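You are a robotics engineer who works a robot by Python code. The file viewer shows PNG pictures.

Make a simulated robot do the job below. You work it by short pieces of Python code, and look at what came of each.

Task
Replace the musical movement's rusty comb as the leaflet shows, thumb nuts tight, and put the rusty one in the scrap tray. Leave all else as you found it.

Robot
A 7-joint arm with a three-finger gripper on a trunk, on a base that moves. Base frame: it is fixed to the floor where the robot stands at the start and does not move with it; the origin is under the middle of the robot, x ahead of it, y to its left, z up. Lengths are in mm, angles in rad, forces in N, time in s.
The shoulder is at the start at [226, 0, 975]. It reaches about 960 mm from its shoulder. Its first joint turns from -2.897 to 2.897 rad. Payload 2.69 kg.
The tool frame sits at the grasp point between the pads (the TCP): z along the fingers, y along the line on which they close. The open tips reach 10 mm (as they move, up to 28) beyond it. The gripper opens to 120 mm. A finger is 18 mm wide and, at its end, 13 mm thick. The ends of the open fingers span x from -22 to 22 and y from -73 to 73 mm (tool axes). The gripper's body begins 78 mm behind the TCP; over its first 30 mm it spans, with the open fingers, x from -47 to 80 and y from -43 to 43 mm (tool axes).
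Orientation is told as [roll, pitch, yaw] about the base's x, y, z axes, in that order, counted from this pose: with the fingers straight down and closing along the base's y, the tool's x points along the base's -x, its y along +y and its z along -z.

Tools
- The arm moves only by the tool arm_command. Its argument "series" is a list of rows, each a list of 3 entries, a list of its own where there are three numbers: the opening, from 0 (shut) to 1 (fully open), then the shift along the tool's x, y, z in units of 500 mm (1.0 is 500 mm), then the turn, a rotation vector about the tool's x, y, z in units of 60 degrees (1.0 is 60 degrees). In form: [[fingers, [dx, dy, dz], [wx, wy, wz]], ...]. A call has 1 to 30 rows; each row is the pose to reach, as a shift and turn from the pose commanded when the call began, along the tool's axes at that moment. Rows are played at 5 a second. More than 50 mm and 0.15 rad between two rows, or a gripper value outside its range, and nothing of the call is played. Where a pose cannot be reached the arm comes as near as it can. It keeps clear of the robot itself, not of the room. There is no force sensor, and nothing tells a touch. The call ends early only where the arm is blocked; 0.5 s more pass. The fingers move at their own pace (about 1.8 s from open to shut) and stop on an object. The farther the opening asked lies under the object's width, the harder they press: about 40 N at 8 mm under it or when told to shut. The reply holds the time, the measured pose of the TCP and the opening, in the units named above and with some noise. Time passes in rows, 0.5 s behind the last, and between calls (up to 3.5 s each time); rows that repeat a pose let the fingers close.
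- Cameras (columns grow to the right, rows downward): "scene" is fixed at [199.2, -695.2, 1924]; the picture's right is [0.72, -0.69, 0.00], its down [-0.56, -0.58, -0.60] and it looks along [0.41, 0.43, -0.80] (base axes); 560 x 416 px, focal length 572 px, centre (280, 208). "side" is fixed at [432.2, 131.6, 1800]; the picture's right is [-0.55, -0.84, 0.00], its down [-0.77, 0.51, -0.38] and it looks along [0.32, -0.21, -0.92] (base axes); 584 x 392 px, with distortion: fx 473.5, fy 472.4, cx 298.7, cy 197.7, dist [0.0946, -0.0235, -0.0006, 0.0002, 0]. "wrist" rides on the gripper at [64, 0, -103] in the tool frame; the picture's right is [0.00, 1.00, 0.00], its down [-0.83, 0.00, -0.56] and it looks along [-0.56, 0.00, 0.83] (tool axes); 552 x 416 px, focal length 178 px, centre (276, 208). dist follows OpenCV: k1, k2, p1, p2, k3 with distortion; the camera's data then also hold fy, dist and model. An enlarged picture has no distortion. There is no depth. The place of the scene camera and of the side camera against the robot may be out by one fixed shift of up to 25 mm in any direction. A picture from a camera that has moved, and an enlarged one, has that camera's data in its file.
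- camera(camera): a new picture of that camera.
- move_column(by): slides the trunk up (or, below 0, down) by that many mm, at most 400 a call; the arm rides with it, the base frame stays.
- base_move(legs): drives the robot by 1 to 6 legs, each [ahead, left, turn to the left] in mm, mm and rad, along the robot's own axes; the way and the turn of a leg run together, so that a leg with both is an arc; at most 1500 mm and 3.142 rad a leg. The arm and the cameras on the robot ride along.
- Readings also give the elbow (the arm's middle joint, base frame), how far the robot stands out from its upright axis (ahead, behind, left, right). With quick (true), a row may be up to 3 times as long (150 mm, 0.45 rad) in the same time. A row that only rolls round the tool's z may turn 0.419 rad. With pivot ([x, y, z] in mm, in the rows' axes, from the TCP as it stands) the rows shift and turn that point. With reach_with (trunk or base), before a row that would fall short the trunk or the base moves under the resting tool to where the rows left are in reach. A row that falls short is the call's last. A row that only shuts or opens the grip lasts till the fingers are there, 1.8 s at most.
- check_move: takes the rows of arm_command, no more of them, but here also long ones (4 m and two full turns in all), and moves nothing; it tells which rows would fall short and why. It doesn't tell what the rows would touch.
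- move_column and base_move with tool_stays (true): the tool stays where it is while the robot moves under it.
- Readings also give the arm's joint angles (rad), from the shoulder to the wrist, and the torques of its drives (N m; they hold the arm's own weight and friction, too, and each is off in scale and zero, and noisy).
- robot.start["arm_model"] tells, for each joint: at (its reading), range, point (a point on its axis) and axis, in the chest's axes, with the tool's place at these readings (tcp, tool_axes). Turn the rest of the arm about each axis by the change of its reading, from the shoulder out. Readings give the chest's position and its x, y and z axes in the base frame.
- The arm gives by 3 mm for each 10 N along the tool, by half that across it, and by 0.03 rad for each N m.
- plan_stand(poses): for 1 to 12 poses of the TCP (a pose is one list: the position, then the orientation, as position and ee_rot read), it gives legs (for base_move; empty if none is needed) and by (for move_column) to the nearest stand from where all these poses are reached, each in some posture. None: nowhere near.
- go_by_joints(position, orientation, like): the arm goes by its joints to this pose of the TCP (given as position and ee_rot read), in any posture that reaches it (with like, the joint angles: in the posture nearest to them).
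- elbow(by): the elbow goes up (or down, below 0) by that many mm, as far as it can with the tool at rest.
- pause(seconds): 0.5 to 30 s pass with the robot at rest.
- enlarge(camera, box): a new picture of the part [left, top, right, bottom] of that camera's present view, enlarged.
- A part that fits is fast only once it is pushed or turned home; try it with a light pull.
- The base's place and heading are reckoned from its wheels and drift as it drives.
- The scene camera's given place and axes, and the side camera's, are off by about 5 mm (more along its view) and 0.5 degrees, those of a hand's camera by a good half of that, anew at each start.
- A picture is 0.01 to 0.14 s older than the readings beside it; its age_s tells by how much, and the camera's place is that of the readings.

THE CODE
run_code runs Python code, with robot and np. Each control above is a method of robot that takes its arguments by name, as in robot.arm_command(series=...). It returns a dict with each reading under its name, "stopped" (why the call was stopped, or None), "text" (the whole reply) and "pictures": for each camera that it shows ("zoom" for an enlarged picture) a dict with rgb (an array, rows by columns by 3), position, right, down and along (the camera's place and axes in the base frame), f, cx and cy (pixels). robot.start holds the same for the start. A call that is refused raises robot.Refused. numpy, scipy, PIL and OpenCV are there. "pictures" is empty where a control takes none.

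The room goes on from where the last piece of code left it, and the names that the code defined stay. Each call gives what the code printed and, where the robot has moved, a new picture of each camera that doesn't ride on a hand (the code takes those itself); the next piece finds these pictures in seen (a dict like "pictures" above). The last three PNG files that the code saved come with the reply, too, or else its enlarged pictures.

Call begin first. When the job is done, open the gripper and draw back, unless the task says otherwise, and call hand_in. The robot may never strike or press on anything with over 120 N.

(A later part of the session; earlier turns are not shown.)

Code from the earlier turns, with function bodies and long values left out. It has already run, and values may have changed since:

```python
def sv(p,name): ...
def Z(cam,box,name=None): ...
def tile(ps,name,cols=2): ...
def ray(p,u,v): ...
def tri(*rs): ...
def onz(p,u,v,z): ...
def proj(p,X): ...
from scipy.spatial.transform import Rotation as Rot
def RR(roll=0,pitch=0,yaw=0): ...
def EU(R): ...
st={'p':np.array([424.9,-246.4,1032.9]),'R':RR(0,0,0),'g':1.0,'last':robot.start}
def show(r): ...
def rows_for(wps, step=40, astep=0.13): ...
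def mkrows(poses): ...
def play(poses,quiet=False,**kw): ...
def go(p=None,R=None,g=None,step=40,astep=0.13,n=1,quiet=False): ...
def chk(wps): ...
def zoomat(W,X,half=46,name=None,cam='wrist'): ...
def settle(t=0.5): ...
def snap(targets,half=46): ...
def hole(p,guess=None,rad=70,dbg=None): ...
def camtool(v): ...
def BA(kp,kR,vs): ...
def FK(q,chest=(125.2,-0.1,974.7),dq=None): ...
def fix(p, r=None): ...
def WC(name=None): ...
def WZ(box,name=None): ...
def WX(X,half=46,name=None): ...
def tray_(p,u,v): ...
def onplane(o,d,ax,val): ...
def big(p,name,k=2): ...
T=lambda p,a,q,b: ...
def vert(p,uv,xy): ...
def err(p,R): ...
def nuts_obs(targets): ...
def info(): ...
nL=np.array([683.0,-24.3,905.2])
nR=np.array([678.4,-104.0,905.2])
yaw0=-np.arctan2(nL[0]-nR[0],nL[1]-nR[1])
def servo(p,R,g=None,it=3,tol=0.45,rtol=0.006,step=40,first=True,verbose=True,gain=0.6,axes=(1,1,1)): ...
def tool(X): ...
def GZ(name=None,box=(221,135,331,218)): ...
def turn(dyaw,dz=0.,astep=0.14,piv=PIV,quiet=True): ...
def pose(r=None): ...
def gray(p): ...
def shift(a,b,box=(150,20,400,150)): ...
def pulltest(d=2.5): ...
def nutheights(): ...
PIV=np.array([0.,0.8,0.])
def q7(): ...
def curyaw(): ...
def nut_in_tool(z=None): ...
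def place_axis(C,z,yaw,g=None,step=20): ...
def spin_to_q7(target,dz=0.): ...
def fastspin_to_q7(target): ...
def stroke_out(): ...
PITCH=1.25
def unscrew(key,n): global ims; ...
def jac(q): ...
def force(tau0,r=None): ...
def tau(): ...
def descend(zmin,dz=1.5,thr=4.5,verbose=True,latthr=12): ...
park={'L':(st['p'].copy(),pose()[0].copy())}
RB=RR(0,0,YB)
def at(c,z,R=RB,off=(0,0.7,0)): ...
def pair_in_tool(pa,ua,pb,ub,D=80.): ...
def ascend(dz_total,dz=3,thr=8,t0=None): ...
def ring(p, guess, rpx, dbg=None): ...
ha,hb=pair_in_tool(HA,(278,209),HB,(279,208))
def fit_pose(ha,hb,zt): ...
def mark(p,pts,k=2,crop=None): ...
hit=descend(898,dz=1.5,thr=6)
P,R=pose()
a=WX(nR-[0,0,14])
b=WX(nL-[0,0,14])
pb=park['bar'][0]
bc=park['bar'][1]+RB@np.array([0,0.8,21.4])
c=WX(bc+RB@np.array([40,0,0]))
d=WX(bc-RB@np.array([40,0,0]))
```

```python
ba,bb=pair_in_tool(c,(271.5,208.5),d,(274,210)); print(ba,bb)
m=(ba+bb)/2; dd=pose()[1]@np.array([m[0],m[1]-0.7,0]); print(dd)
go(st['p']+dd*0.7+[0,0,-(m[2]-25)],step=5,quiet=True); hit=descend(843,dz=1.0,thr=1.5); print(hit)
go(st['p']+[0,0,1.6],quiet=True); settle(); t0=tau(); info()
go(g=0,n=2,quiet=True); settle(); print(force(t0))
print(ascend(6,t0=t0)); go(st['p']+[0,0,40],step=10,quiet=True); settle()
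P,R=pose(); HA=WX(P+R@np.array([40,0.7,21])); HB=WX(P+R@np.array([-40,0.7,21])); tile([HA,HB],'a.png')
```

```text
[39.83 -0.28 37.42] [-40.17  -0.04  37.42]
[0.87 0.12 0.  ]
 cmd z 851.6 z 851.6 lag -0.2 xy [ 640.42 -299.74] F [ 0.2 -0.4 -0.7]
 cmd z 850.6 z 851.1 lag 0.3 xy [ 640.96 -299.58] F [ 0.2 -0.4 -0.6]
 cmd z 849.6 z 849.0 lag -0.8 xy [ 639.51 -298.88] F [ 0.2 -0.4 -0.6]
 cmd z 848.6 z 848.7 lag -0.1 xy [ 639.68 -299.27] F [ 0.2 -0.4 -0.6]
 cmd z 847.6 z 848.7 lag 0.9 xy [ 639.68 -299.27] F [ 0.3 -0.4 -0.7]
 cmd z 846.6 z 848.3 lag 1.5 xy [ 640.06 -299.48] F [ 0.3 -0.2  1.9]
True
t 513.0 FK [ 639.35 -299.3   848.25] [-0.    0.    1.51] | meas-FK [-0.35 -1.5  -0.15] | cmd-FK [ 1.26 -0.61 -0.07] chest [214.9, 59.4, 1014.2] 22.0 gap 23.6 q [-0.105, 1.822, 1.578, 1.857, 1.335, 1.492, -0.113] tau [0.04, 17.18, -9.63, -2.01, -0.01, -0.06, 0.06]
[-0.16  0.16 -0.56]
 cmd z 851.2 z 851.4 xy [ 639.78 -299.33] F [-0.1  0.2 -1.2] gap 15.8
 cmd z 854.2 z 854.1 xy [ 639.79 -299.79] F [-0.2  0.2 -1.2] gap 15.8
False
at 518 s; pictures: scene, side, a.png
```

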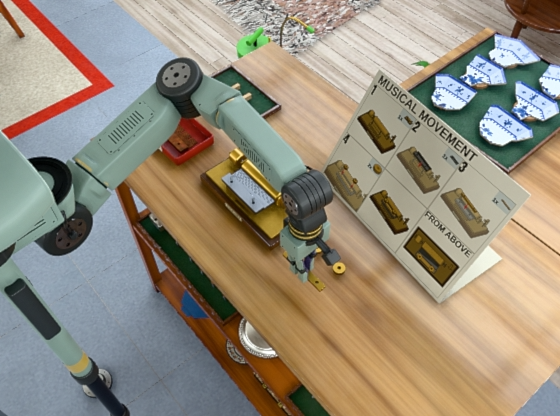

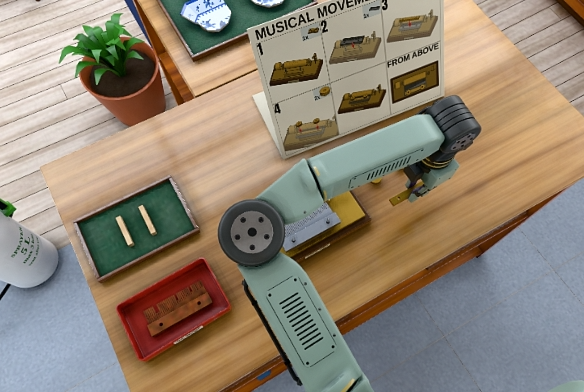

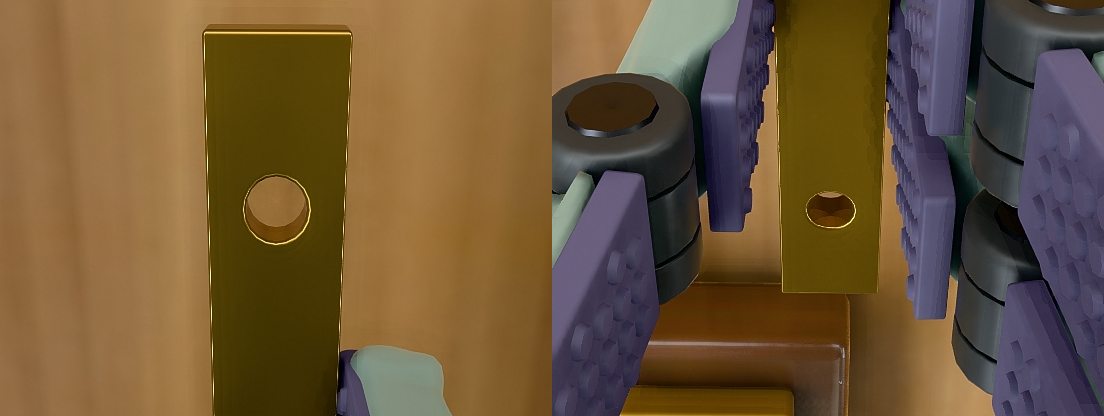

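```python
ha,hb=pair_in_tool(HA,(277,209.3),HB,(279,210.3)); print(ha,hb)
sR=np.array([677.8,-103.75,900.6]); sL=np.array([682.55,-23.9,900.6])
pT,RT=fit_pose(ha,hb,900.6+ha[2]+7.2+4); print(pT,EU(RT))
go([st['p'][0],st['p'][1],975],quiet=True); go([pT[0],pT[1],975],RT,step=30,quiet=True); go(pT+[0,0,10],step=12,quiet=True)
servo(pT,RT,step=5,it=4,tol=0.4,rtol=0.004); info()
P,R=pose(); a=WX(P+R@ha); b=WX(P+R@hb)
tile([mark(a,[(sR,(255,0,0)),(P+R@ha,(0,255,0))],4,(206,138,346,278)),mark(b,[(sL,(255,0,0)),(P+R@hb,(0,255,0))],4,(206,138,346,278))],'a.png')
```

```text
[40.    0.51 20.7 ] [-40.     0.95  20.7 ]
[680.9  -63.87 932.5 ] [0.   0.   1.51]
  e [-0.19  0.23  0.15] w [-2.2 -2.6  2.3]
t 523.9 FK [681.09 -64.1  932.36] [ 0.  -0.   1.5] | meas-FK [ 1.01 -1.2  -0.06] | cmd-FK [-0.19  0.23  0.15] chest [214.9, 59.4, 1013.8] 22.0 gap 15.8 q [-0.77, 1.789, 1.255, 2.11, 1.216, 1.723, 0.236] tau [0.22, 14.7, -9.05, -2.99, -0.05, 0.0, 0.06]
at 524 s; pictures: scene, side, a.png
```

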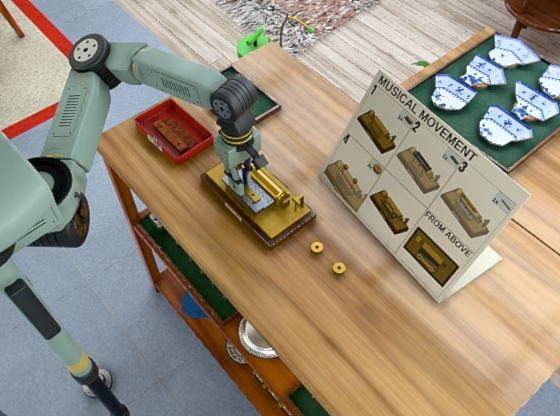

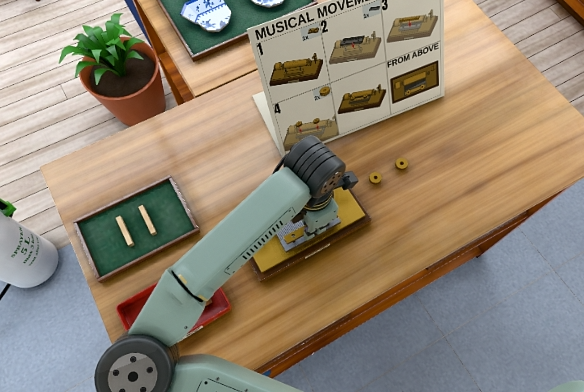

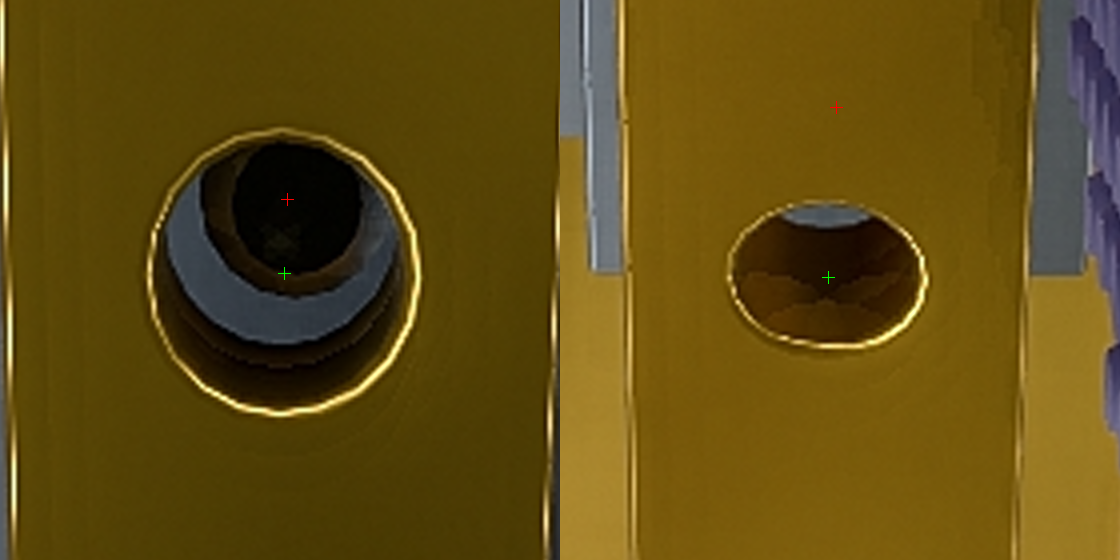

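```python
go(st['p']+[-0.3,0,-1],quiet=True)
hit=descend(905,dz=1.5,thr=4); print(hit)
P,R=pose(); a=WX(P+R@ha); b=WX(P+R@hb); c=WZ([166,70,366,260]); tile([a,b,c],'a.png'); info()
```

```text
cmd z 930.0 z 930.6 lag 0.2 xy [680.26 -63.93] F [ 0.1 -0.1 -0.2]
 cmd z 928.5 z 929.1 lag 0.3 xy [679.85 -64.69] F [ 0.1 -0.   0.3]
 cmd z 927.0 z 927.4 lag 0.1 xy [679.77 -64.36] F [ 0.5 -0.1 -0.4]
 cmd z 925.5 z 926.3 lag 0.4 xy [679.68 -63.92] F [ 2.9 -0.3  0.4]
 cmd z 924.0 z 925.0 lag 0.7 xy [679.97 -64.7 ] F [ 2.9 -0.   0.7]
 cmd z 922.5 z 923.5 lag 0.6 xy [679.53 -63.35] F [ 3.3 -0.7  0.7]
 cmd z 921.0 z 920.9 lag -0.4 xy [679.96 -63.48] F [ 1.   0.  -0.9]
 cmd z 919.5 z 919.7 lag -0.1 xy [680.07 -63.84] F [ 0.3 -0.1 -0.3]
 cmd z 918.0 z 918.5 lag 0.1 xy [679.8  -63.93] F [ 0.2 -0.1 -0.1]
 cmd z 916.5 z 918.0 lag 1.1 xy [680.41 -63.49] F [ 0.6 -0.   2. ]
 cmd z 915.0 z 917.8 lag 2.5 xy [680.32 -63.73] F [ 2.8 -1.8  3.7]
 cmd z 913.5 z 917.6 lag 3.8 xy [680.42 -63.32] F [ 1.3 -0.   7.2]
True
t 536.4 FK [680.42 -63.32 917.61] [0.   0.01 1.51] | meas-FK [-0.62 -1.08  0.69] | cmd-FK [ 0.18 -0.56 -4.11] chest [214.6, 59.5, 1013.9] 22.0 gap 15.8 q [-0.782, 1.766, 1.281, 2.135, 1.246, 1.696, 0.232] tau [0.56, 13.56, -6.53, -1.64, -0.22, 0.11, 0.04]
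at 536 s; pictures: scene, side, a.png
```

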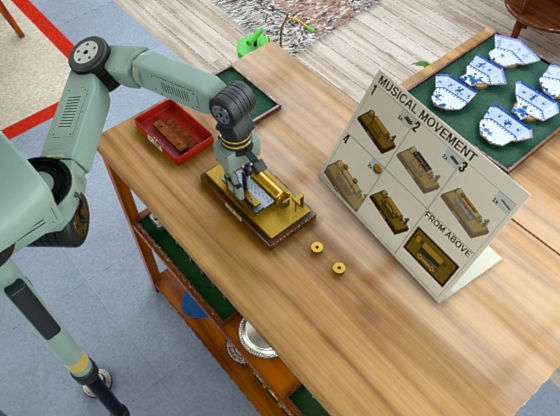

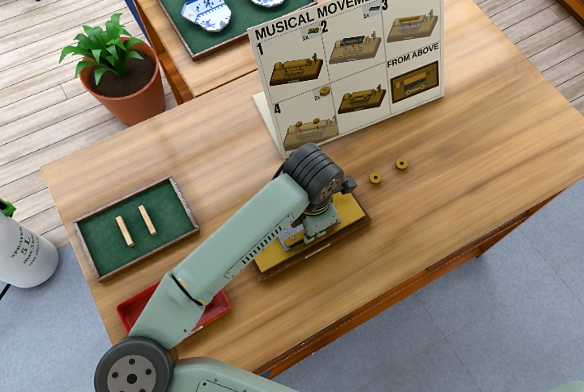

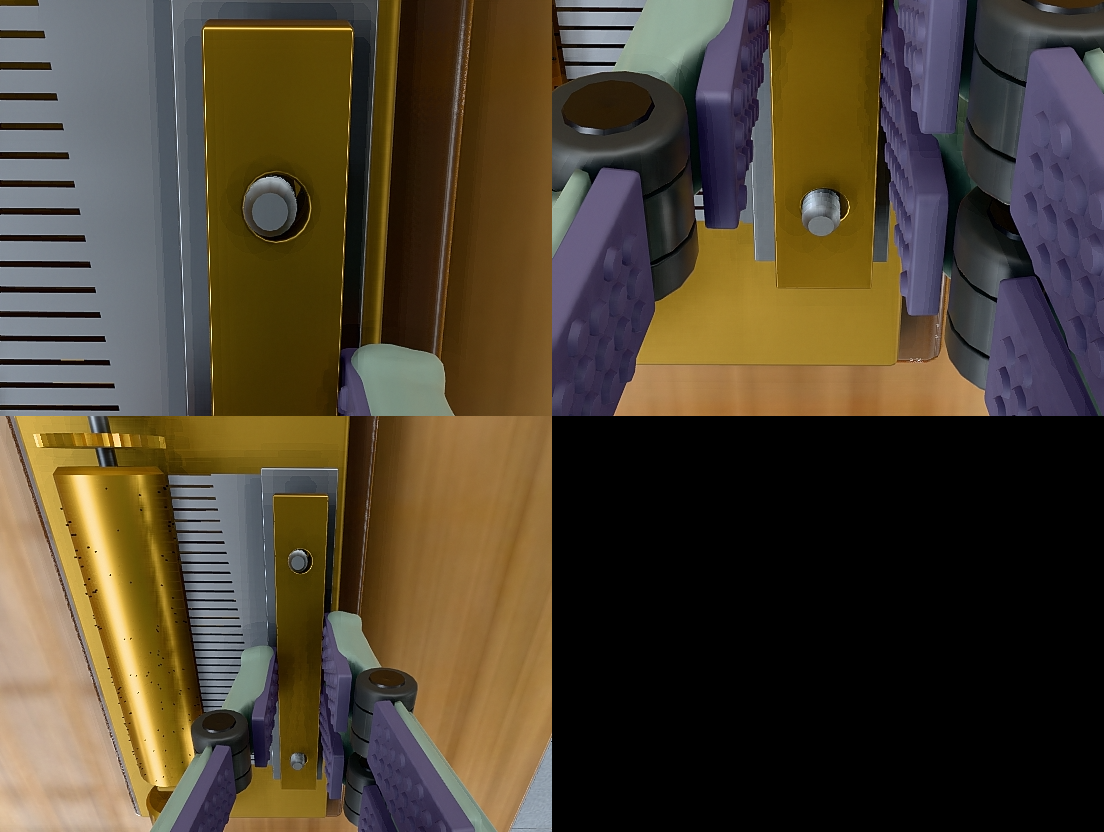

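```python
go(st['p']+[0,0,6],step=3,quiet=True); go(st['p']+[0.8,-0.2,0],quiet=True); settle(); info()
P,R=pose(); a0=WX(P+R@ha); b0=WX(P+R@hb)
hit=descend(905,dz=1.5,thr=4); print(hit)
P,R=pose(); a=WX(P+R@ha); b=WX(P+R@hb); tile([a0,b0,a,b],'a.png'); info()
```

```text
t 537.9 FK [679.74 -63.79 919.67] [ 0.  -0.   1.5] | meas-FK [ 1.16 -0.91 -0.37] | cmd-FK [ 1.66 -0.29 -0.17] chest [214.9, 59.4, 1013.8] 22.0 gap 15.8 q [-0.775, 1.775, 1.278, 2.129, 1.237, 1.705, 0.23] tau [0.15, 14.35, -9.1, -2.91, -0.07, -0.02, 0.08]
 cmd z 918.0 z 918.5 lag 0.3 xy [680.55 -64.52] F [ 0.  -0.1 -0.4]
 cmd z 916.5 z 917.1 lag 0.4 xy [681.16 -63.95] F [0.  0.1 0.2]
 cmd z 915.0 z 915.3 lag 0.1 xy [681.09 -63.51] F [-0.5  0.2 -0.2]
 cmd z 913.5 z 913.8 lag 0.1 xy [680.92 -63.49] F [-0.3  0.  -0. ]
 cmd z 912.0 z 913.0 lag 0.8 xy [680.64 -63.93] F [-0.1 -0.1 -0.2]
 cmd z 910.5 z 911.9 lag 1.2 xy [680.96 -63.52] F [-0.1 -0.   0.8]
 cmd z 909.0 z 911.9 lag 2.7 xy [681.11 -63.47] F [0.1 0.1 4.8]
True
t 545.2 FK [681.11 -63.47 911.9 ] [ 0.  -0.   1.5] | meas-FK [ 0.29 -0.43  0.5 ] | cmd-FK [ 0.3  -0.61 -2.9 ] chest [214.6, 59.4, 1013.9] 22.0 gap 15.8 q [-0.775, 1.766, 1.297, 2.136, 1.257, 1.695, 0.23] tau [0.67, 14.35, -7.06, -2.53, -0.11, 0.03, -0.03]
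at 545 s; pictures: scene, side, a.png
```

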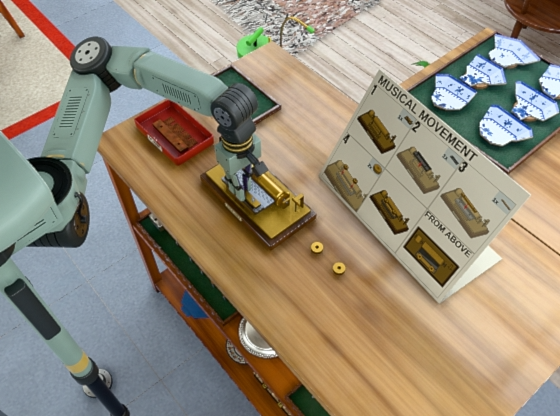

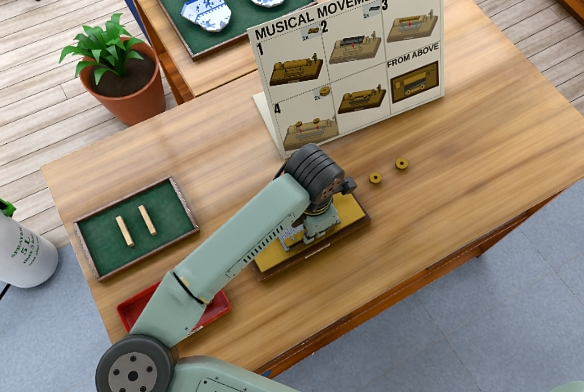

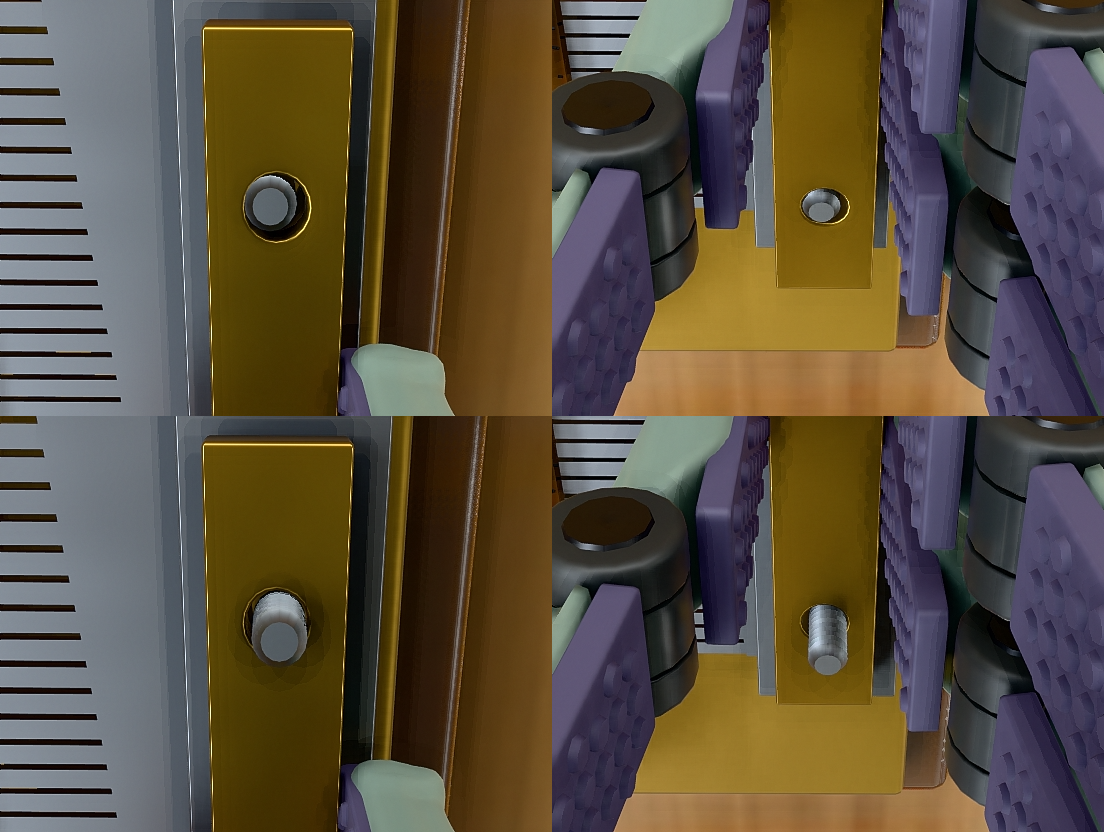

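```python
go(st['p']+[0,0,3.2],quiet=True); go(g=28/120,n=2,quiet=True); go(st['p']+[0,0,13],step=5,quiet=True); settle()
a=WX(nR-[0,0,12]); b=WX(nL-[0,0,12]); info()
go(st['p']+[0,0,55],step=20,quiet=True)
RN0=RR(0,0,yaw0); pl=park['L'][0]
go([pl[0],pl[1],978],RN0,g=42/120,quiet=True); go([pl[0],pl[1],875],step=25,quiet=True); settle(); info()
c=GZ(); h=hole(c,guess=(280,220)); nP=onz(c,*h[0],park['L'][1][2]-17.2); print(h,nP,park['L'])
tile([a,b,c],'a.png')
```

```text
t 548.0 FK [681.88 -63.71 925.28] [ 0.  -0.   1.5] | meas-FK [ 0.22 -1.99 -0.38] | cmd-FK [-0.48 -0.37 -0.07] chest [214.9, 59.4, 1013.8] 22.0 gap 27.7 q [-0.773, 1.782, 1.269, 2.117, 1.229, 1.712, 0.236] tau [0.1, 14.36, -8.72, -2.79, -0.04, -0.05, 0.06]
t 554.0 FK [ 719.35 -264.8   876.08] [ 0.    0.   -0.06] | meas-FK [ 0.75 -0.9  -0.18] | cmd-FK [ 0.65 -0.2  -1.08] chest [214.9, 58.9, 1012.7] 22.0 gap 41.5 q [-0.185, 1.717, 1.447, 1.7, 1.407, 1.674, 1.667] tau [0.18, 19.12, -9.88, -1.46, -0.05, 0.02, 0.07]
(array([279.06, 217.24]), (44.6881217956543, 48.01285171508789)) [ 719.1  -264.34  836.02] (array([ 720. , -265. ,  851.5]), array([ 719.13, -265.46,  853.22]))
at 554 s; pictures: scene, side, a.png
```

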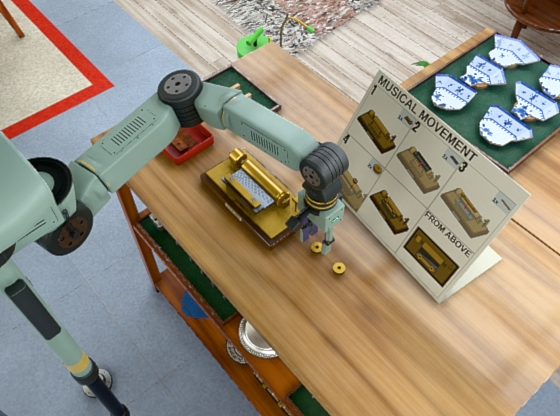

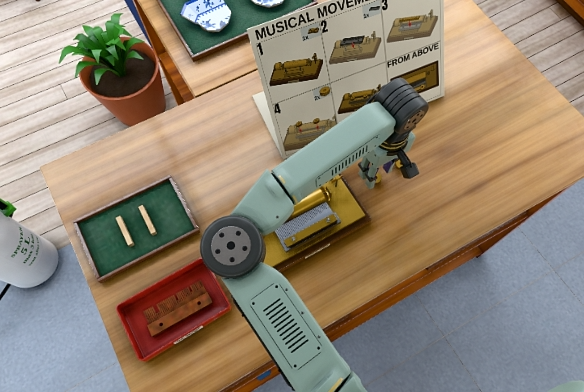

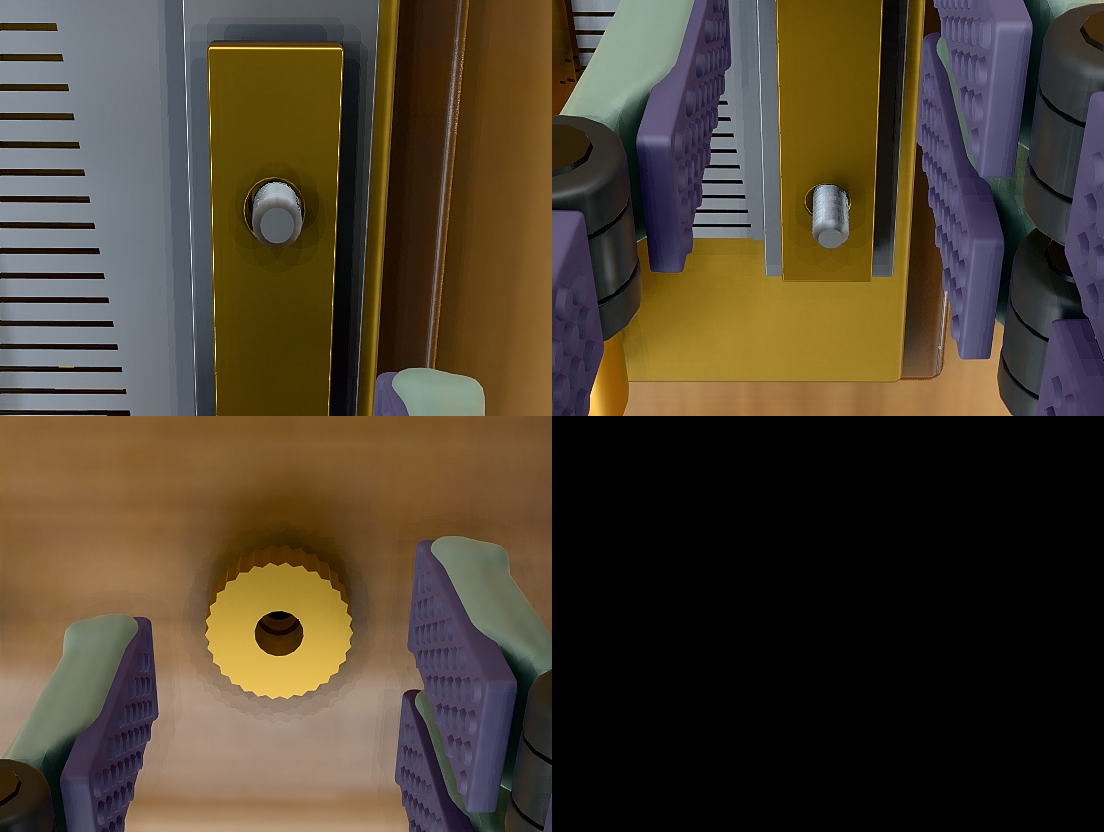

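```python
go([pl[0]-0.2,pl[1],852.5],step=6,quiet=True); settle(); info(); print(nut_in_tool()[:2])
t0=tau(); go(g=0,n=2,quiet=True); settle(); print(force(t0),nut_in_tool()[:2]); info()
go(st['p']+[0,0,20],step=8,quiet=True); go(st['p']+[0,0,100],quiet=True)
go([683,-24,972],quiet=True); turn(4.5,astep=0.3,piv=np.zeros(3)); settle(); turn(q7()+2.8,piv=np.zeros(3)); settle(); info()
nt,h,z=nut_in_tool(); print(nt,h)
YS=curyaw(); RS=RR(0,0,YS)
servo(np.array([sL[0],sL[1],965])-RS@np.array([0,nt[1]-0.0,0]),RS,step=10); 
a=WX(sL); tile([mark(a,[(sL,(255,0,0))],2)],'a.png',1); print(proj(a,sL))
```

```text
t 555.5 FK [ 718.96 -264.98  852.83] [ 0.    0.   -0.06] | meas-FK [-0.06 -1.52  0.47] | cmd-FK [ 0.84 -0.02 -0.33] chest [214.9, 58.9, 1012.7] 22.0 gap 41.5 q [-0.188, 1.689, 1.482, 1.716, 1.438, 1.642, 1.663] tau [0.15, 19.13, -9.95, -1.27, -0.04, 0.02, 0.07]
(array([ 0.  ,  0.85, 17.25]), (array([280.5 , 278.88]), (48.53155517578125, 54.789886474609375)))
[ 0.03 -0.    0.43] (array([ 0.  ,  1.09, 17.24]), (array([282.04, 278.92]), (48.747314453125, 55.183433532714844)))
t 557.2 FK [ 719.43 -264.97  852.83] [ 0.    0.   -0.06] | meas-FK [-0.53 -1.63  0.47] | cmd-FK [ 0.37 -0.03 -0.33] chest [214.9, 58.9, 1012.7] 22.0 gap 25.3 q [-0.188, 1.689, 1.482, 1.716, 1.44, 1.642, 1.663] tau [0.11, 18.84, -9.9, -1.24, -0.04, 0.03, 0.05]
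t 566.5 FK [682.06 -24.   972.62] [ 0.    0.   -1.57] | meas-FK [-0.06 -1.    0.08] | cmd-FK [ 0.94  0.   -0.62] chest [216.1, 59.6, 1014.7] 22.0 gap 25.3 q [-0.941, 1.979, 1.239, 2.089, 1.056, 1.634, -2.806] tau [0.24, 12.95, -8.33, -4.41, 0.01, 0.01, 0.11]
[ 0.    1.11 17.07] (array([282.12, 279.45]), (46.35477828979492, 55.021324157714844))
  e [ 1.08  0.76 -0.36] w [-0.8  2.   2.4]
  e [-0.01 -0.67  0.68] w [-0.9  1.1  0.8]
  e [-0.51  0.16 -0.22] w [-1.8  1.4  1.3]
  e [-0.51  0.16 -0.22] w [-1.8  1.4  1.3]
[275.31 206.98]
at 570 s; pictures: scene, side, a.png
```

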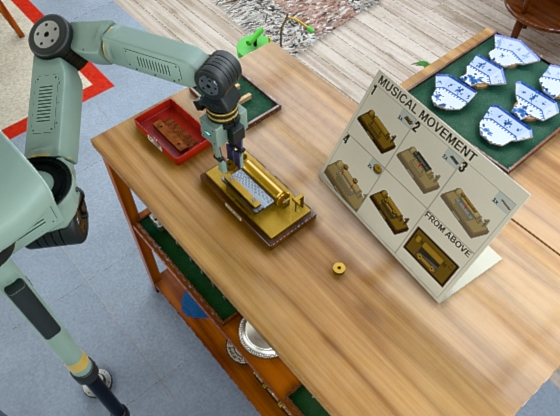

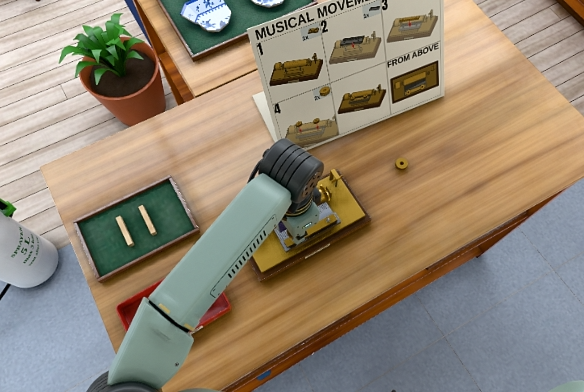

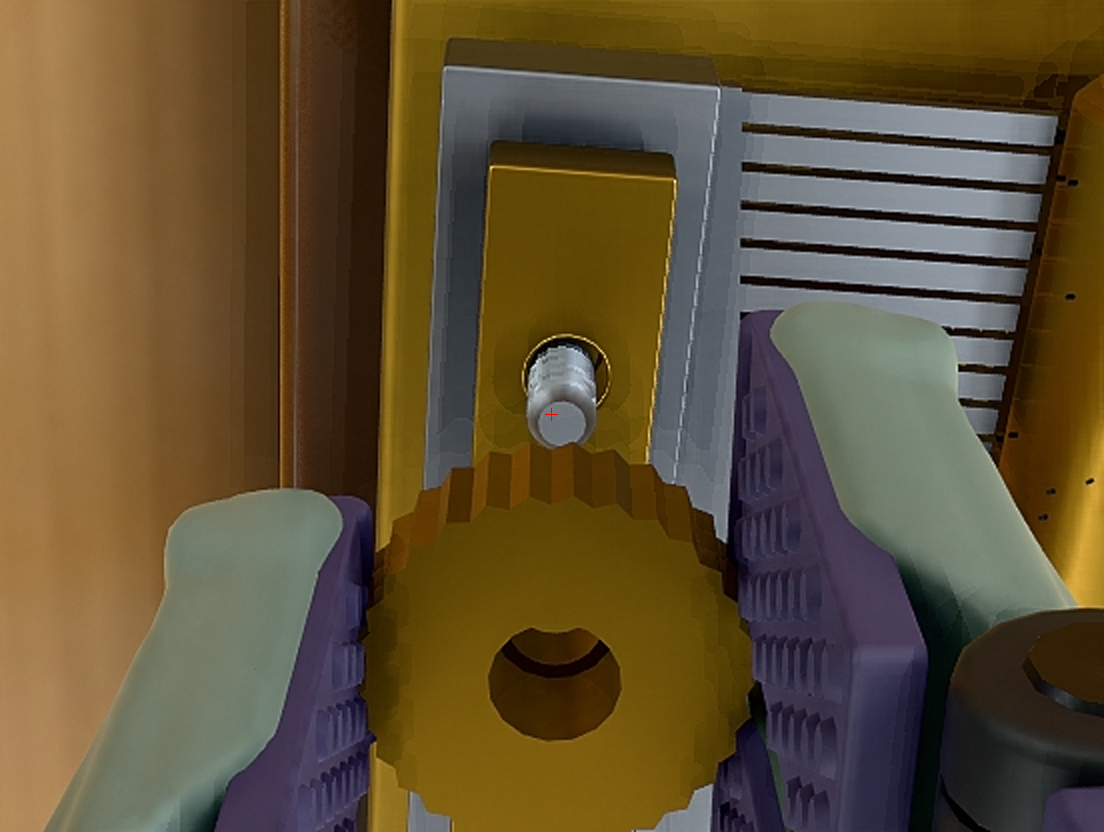

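```python
s_est=onz(a,280.5,212,900.6); print(s_est)
tgt=0.7*s_est+0.3*np.array([683.0,-24.2,900.6])
servo(np.array([tgt[0],tgt[1],936])-RS@np.array([0,nt[1],0]),RS,step=8,it=4,tol=0.4); info()
hit=descend(922,dz=1.0,thr=3); print(hit); a=GZ('a.png'); print(nut_in_tool(a)[:2])
```

```text
[683.44 -24.77 900.6 ]
  e [ 0.49  0.24 -0.31] w [-0.9  0.8  0.2]
  e [-0.61  0.02 -0.57] w [-0.7  3.   2.3]
  e [-0.61  0.02 -0.57] w [-0.7  3.   2.3]
  e [ 1.24 -0.03 -0.8 ] w [-1.   1.9  1.6]
  e [0.73 0.22 0.48] w [-0.5 -0.4  0.9]
t 575.7 FK [681.47 -24.83 935.52] [-0.    0.   -1.57] | meas-FK [ 0.83 -1.07  0.58] | cmd-FK [ 1.04  0.37 -0.87] chest [215.3, 58.4, 1014.5] 22.0 gap 25.3 q [-0.935, 1.937, 1.309, 2.142, 1.124, 1.581, -2.831] tau [0.15, 13.52, -8.54, -3.82, 0.01, 0.0, 0.07]
 cmd z 933.7 z 933.9 lag -0.6 xy [681.75 -24.89] F [0.1 0.2 0. ]
 cmd z 932.7 z 933.6 lag 0.1 xy [682.4  -24.65] F [0.9 0.9 2. ]
 cmd z 931.7 z 933.7 lag 1.2 xy [682.4  -24.65] F [0.7 1.  3.2]
True
(array([ 0.  ,  1.12, 17.17]), (array([282.23, 279.13]), (47.05714797973633, 54.63759231567383)))
at 579 s; pictures: scene, side, a.png
```

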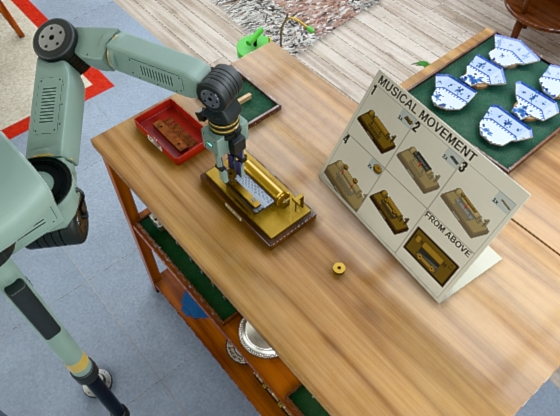

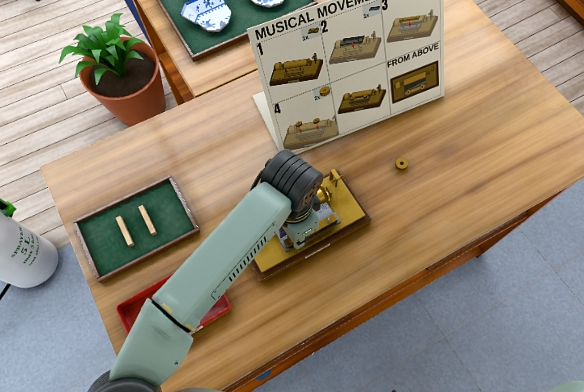

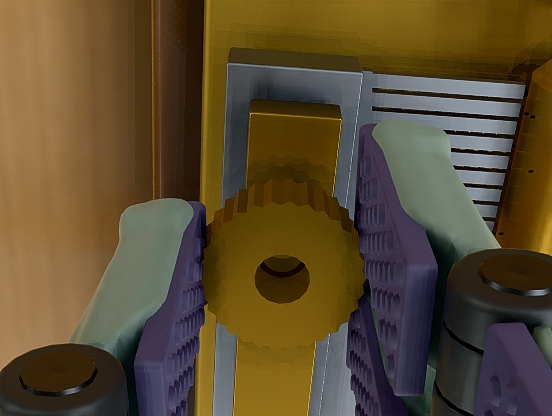

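```python
go(st['p']+[0,0,4],quiet=True); go(st['p']+[0.1,1.0,0],quiet=True); settle(); info()
hit=descend(922,dz=1.0,thr=3); print(hit); a=GZ('a.png'); print(nut_in_tool(a)[:2])
```

```text
t 580.5 FK [682.22 -22.65 937.06] [ 0.    0.   -1.57] | meas-FK [-0.02 -2.15  0.54] | cmd-FK [ 0.4 -0.8 -1.4] chest [215.3, 58.4, 1014.5] 22.0 gap 25.3 q [-0.941, 1.939, 1.306, 2.14, 1.122, 1.583, -2.826] tau [0.23, 13.82, -8.43, -3.89, -0.01, 0.0, 0.07]
 cmd z 934.7 z 934.7 lag -1.3 xy [682.04 -22.98] F [-0.   0.  -0.1]
 cmd z 933.7 z 934.0 lag -1.0 xy [682.33 -22.32] F [-0.1 -0.1  0. ]
 cmd z 932.7 z 934.0 lag -0.0 xy [682.33 -22.32] F [-0.  -0.   0.2]
 cmd z 931.7 z 933.2 lag 0.1 xy [682.34 -23.04] F [ 0.4 -0.4  0.3]
 cmd z 930.7 z 931.2 lag -0.9 xy [681.98 -23.45] F [ 0.2 -0.1 -0. ]
 cmd z 929.7 z 930.0 lag -1.1 xy [682.14 -23.48] F [2.6 0.5 0.4]
 cmd z 928.7 z 928.2 lag -1.9 xy [682.65 -23.9 ] F [ 1.6  0.8 -1.2]
 cmd z 927.7 z 928.2 lag -0.9 xy [682.37 -23.32] F [ 2.6 -1.2  0.2]
 cmd z 926.7 z 928.2 lag 0.1 xy [682.37 -23.32] F [ 2.7 -1.3  2.4]
 cmd z 925.7 z 928.3 lag 1.2 xy [682.97 -23.62] F [ 2.4 -1.   4.8]
True
(array([ 0.  ,  1.15, 17.33]), (array([282.44, 278.65]), (48.49258041381836, 54.22543716430664)))
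at 591 s; pictures: scene, side, a.png
```

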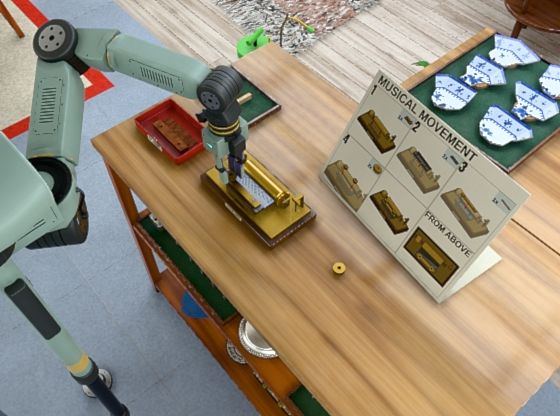

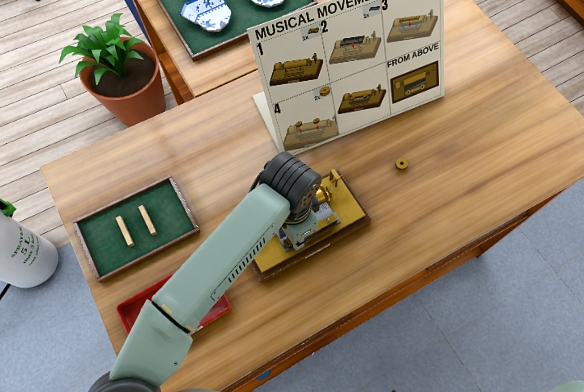

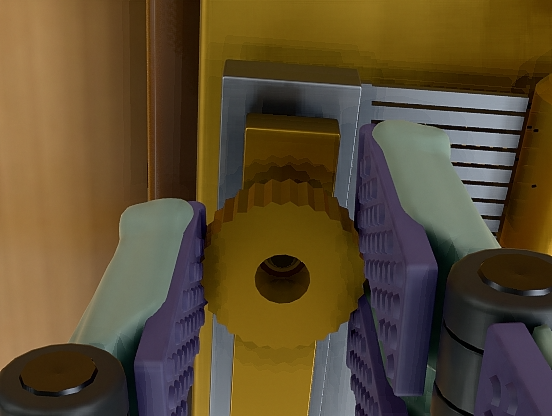

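```python
CC=(st['p']+st['R']@PIV)[:2]; print(CC)
done={'L':0.}
def screw_part(d,astep=0.14,n=4):
    out=[]
    for i in range(n):
        y0=st['last']['ee_rot'][2]
        r=turn(-d/n,-PITCH*d/n/2/np.pi,astep=astep); P,R=pose()
        lagy=Rot.from_matrix(R@st['R'].T).as_rotvec()[2]
        print('  q7 %.2f z %.1f cmdz %.1f yawlag %.3f tau7 %.2f gap %.1f'%(q7(),P[2],st['p'][2],lagy,r['joint torques'][6],r['finger_gap']),r['joint torques'][:6])
        if r['stopped']: break
screw_part(5.55); done['L']+=5.55
go(st['p']+[0,0,2.2],quiet=True); settle(); s,a,b=pulltest(); print(nut_in_tool(b)[0]); tile([a,b],'a.png')
```

```text
[683.41 -23.45]
  q7 -1.51 z 927.4 cmdz 925.4 yawlag 0.003 tau7 0.10 gap 25.3 [-0.98, 13.9, -6.43, -0.98, -0.85, 1.53]
  q7 -0.12 z 927.1 cmdz 925.1 yawlag 0.003 tau7 0.11 gap 25.3 [-2.38, 13.66, -6.12, -2.61, 0.11, 2.23]
  q7 1.27 z 927.2 cmdz 924.8 yawlag -0.002 tau7 0.07 gap 25.3 [-1.72, 14.34, -7.51, -2.95, 0.74, 1.46]
  q7 2.65 z 926.8 cmdz 924.6 yawlag 0.000 tau7 0.11 gap 25.3 [0.18, 13.22, -7.3, -2.32, 0.04, 0.15]
pull 2.5 dz -0.22 bg shift [0.09 0.07 0.98] tau [-0.71, 15.2, -10.07, -4.25, 0.45, 0.41, 0.09]
[ 0.    1.07 16.97]
at 602 s; pictures: scene, side, a.png
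```

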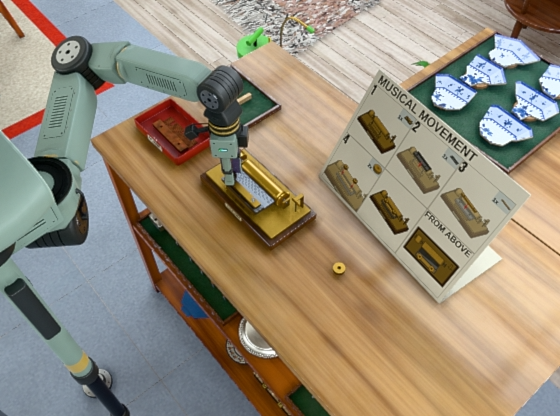

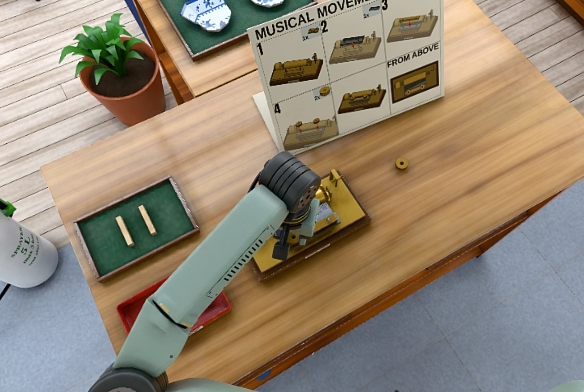

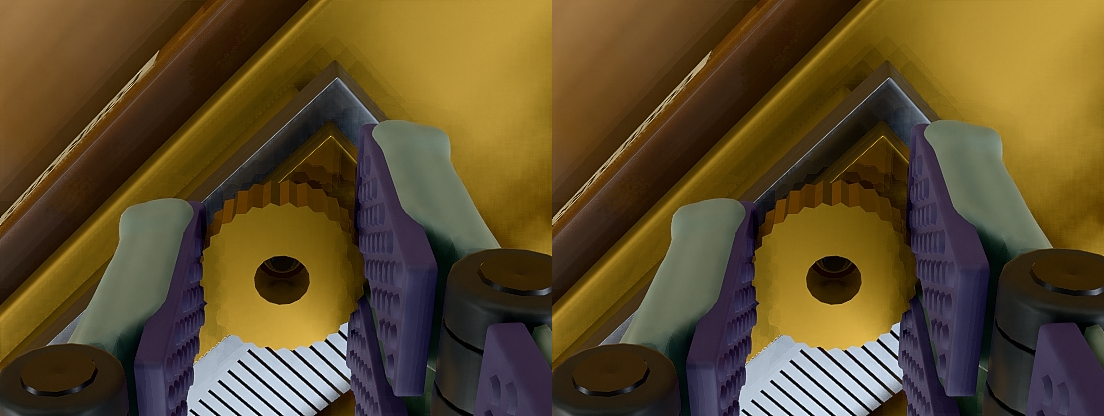

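```python
go(st['p']-[0,0,2.5],quiet=True); go(g=42/120,n=2,quiet=True); CC=np.array([683.2,-24.1])
def stroke_in(key,d=None,n=4):
    fastspin_to_q7(-2.8); go(g=0,n=2,quiet=True); nt,h,z=nut_in_tool(); print('nut in tool',nt,'top',round(pose()[0][2]-nt[2],1))
    d=d or (2.75-q7())
    for i in range(n):
        r=turn(-d/n,-PITCH*d/n/2/np.pi); P,R=pose(); done[key]+=d/n
        lagy=Rot.from_matrix(R@st['R'].T).as_rotvec()[2]
        print('  done %.2f q7 %.2f z %.1f cmdz %.1f yawlag %.3f tau7 %.2f gap %.1f'%(done[key],q7(),P[2],st['p'][2],lagy,r['joint torques'][6],r['finger_gap']),r['joint torques'][:6])
        if r['stopped'] or r['joint torques'][6]>0.3: print('resistance'); return True
    go(g=42/120,n=2,quiet=True); return False
for k in range(3):
    if stroke_in('L'): break
GZ('a.png')
```

```text
nut in tool [ 0.    0.95 16.43] top 910.9
  done 6.92 q7 -1.43 z 927.3 cmdz 926.5 yawlag 0.006 tau7 0.12 gap 25.0 [0.0, 13.85, -7.7, -1.47, -1.26, 1.36]
  done 8.29 q7 -0.06 z 926.7 cmdz 926.2 yawlag 0.002 tau7 0.10 gap 25.0 [-1.78, 14.37, -7.49, -2.54, -0.02, 1.9]
  done 9.66 q7 1.32 z 925.1 cmdz 925.9 yawlag -0.003 tau7 0.06 gap 25.0 [-0.76, 14.16, -8.5, -3.37, 0.5, 0.56]
  done 11.03 q7 2.67 z 925.3 cmdz 925.7 yawlag -0.000 tau7 0.09 gap 25.0 [0.78, 13.81, -7.78, -2.23, -0.15, 0.07]
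nut in tool [ 0.    0.82 15.92] top 908.8
  done 12.40 q7 -1.41 z 924.8 cmdz 925.4 yawlag 0.004 tau7 0.10 gap 25.0 [-0.61, 14.2, -7.97, -2.17, -0.48, 1.39]
  done 13.76 q7 -0.04 z 925.4 cmdz 925.1 yawlag -0.003 tau7 0.12 gap 25.0 [-2.29, 14.86, -7.68, -3.33, 0.49, 1.89]
  done 15.13 q7 1.32 z 924.7 cmdz 924.9 yawlag -0.004 tau7 0.07 gap 25.0 [0.14, 14.44, -8.76, -4.62, 1.14, -0.25]
  done 16.49 q7 2.67 z 924.2 cmdz 924.6 yawlag -0.002 tau7 0.12 gap 25.0 [1.65, 14.03, -9.03, -2.17, -0.53, -0.43]
nut in tool [ 0.    0.72 17.81] top 907.2
  done 17.86 q7 -1.41 z 924.6 cmdz 924.3 yawlag 0.001 tau7 0.09 gap 25.1 [-1.43, 14.28, -7.15, -2.07, -0.3, 1.53]
  done 19.22 q7 -0.04 z 924.3 cmdz 924.0 yawlag -0.000 tau7 0.13 gap 25.1 [-1.06, 14.13, -7.66, -2.56, 0.19, 0.83]
  done 20.59 q7 1.31 z 924.7 cmdz 923.8 yawlag 0.004 tau7 0.11 gap 25.1 [0.11, 13.97, -8.77, -2.7, -0.12, 0.17]
  done 21.95 q7 2.66 z 923.6 cmdz 923.5 yawlag 0.001 tau7 0.10 gap 25.1 [0.52, 14.37, -8.49, -2.6, -0.08, 0.17]
at 648 s; pictures: scene, side, a.png
```

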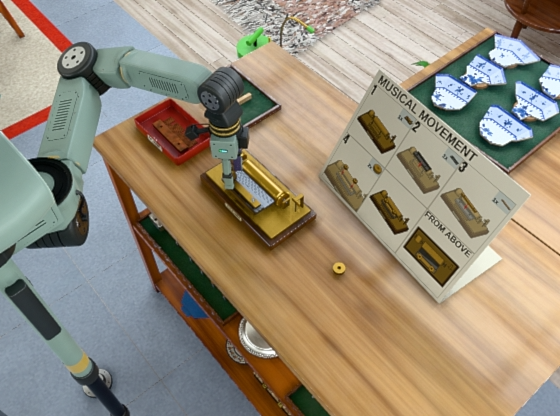

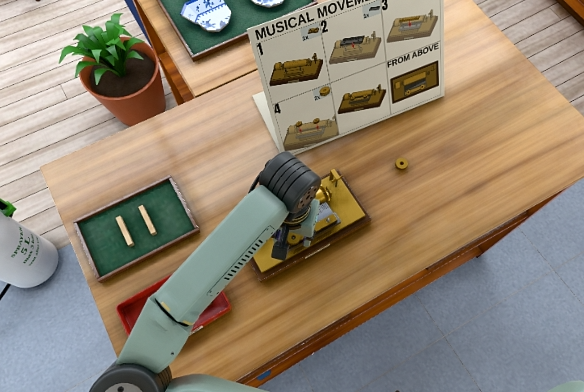

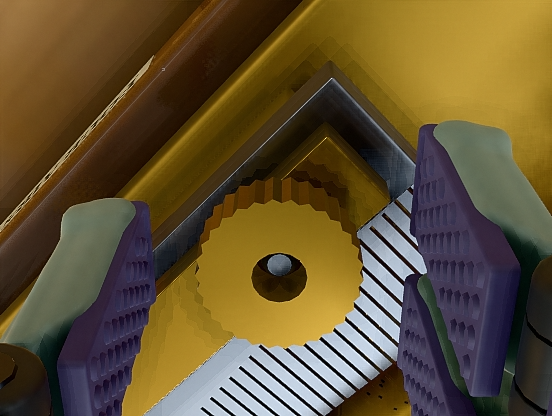

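```python
go(st['p']+[0,0,55],step=15,quiet=True)
pr=park['R'][0]
go([pr[0],pr[1],978],RN0,quiet=True); go([pr[0],pr[1],875],step=25,quiet=True); settle(); info()
c=GZ(); h=hole(c,guess=(280,220)); nP=onz(c,*h[0],park['R'][1][2]-17.9); print(h,nP,park['R'])
go([pr[0]-0.2,pr[1],852.3],step=6,quiet=True); settle(); info(); print(nut_in_tool()[:2])
t0=tau(); go(g=0,n=2,quiet=True); settle(); print(force(t0),nut_in_tool()[:2]); info()
go(st['p']+[0,0,20],step=8,quiet=True); go(st['p']+[0,0,100],quiet=True)
go([678.5,-104,972],quiet=True); turn(4.3,astep=0.3,piv=np.zeros(3)); settle(); turn(q7()+2.8,piv=np.zeros(3)); settle(); info()
nt,h,z=nut_in_tool(); print(nt,h)
YS=curyaw(); RS=RR(0,0,YS)
servo(np.array([sR[0],sR[1],967])-RS@np.array([0,nt[1],0]),RS,step=10); 
a=WX(sR); tile([mark(a,[(sR,(255,0,0))],2)],'a.png',1); print(proj(a,sR))
```

```text
t 653.5 FK [ 716.2  -336.81  872.77] [ 0.   -0.   -0.06] | meas-FK [ 0.2  -0.09  0.53] | cmd-FK [-0.2   1.81  2.23] chest [216.3, 60.3, 1011.7] 22.0 gap 42.5 q [0.014, 1.861, 1.632, 1.511, 1.278, 1.532, 1.689] tau [0.16, 20.66, -9.55, -2.53, -0.06, 0.05, 0.06]
(array([288.34, 219.37]), (45.05018615722656, 48.78853988647461)) [ 715.44 -334.59  835.13] (array([ 716., -335.,  852.]), array([ 715.59, -335.28,  853.03]))
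t 655.1 FK [ 715.95 -335.09  851.35] [ 0.    0.   -0.06] | meas-FK [ 0.15 -1.21  0.75] | cmd-FK [-0.15  0.09  0.95] chest [216.3, 60.3, 1011.7] 22.0 gap 42.5 q [0.009, 1.834, 1.655, 1.531, 1.304, 1.503, 1.681] tau [0.16, 20.4, -9.62, -2.52, -0.06, 0.05, 0.06]
(array([ 0.  ,  0.87, 17.55]), (array([280.64, 277.96]), (48.77056884765625, 55.209388732910156)))
[-0.01  0.19  0.06] (array([ 0.  ,  0.75, 17.51]), (array([279.86, 278.09]), (48.63439178466797, 55.07095718383789)))
t 656.8 FK [ 715.95 -335.09  851.35] [ 0.    0.   -0.06] | meas-FK [ 0.15 -1.21  0.75] | cmd-FK [-0.15  0.09  0.95] chest [216.3, 60.3, 1011.7] 22.0 gap 25.6 q [0.009, 1.834, 1.655, 1.531, 1.304, 1.503, 1.681] tau [0.17, 20.28, -9.76, -2.48, -0.04, 0.01, 0.06]
t 666.1 FK [ 678.02 -103.93  971.71] [ 0.    0.   -1.76] | meas-FK [-0.42 -0.77  0.49] | cmd-FK [ 0.48 -0.07  0.29] chest [216.2, 59.1, 1013.4] 22.0 gap 25.6 q [-0.71, 2.021, 1.297, 2.021, 1.051, 1.602, -2.768] tau [0.21, 13.45, -8.51, -4.41, 0.01, 0.01, 0.1]
[ 0.    0.74 17.32] (array([279.81, 278.65]), (46.71674346923828, 55.46230697631836))
  e [ 0.6  -0.84  0.41] w [-3.8  2.3  4.9]
  e [ 0.17 -0.23  0.11] w [-3.2  1.4  4.3]
[277.63 208.95]
at 668 s; pictures: scene, side, a.png
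```

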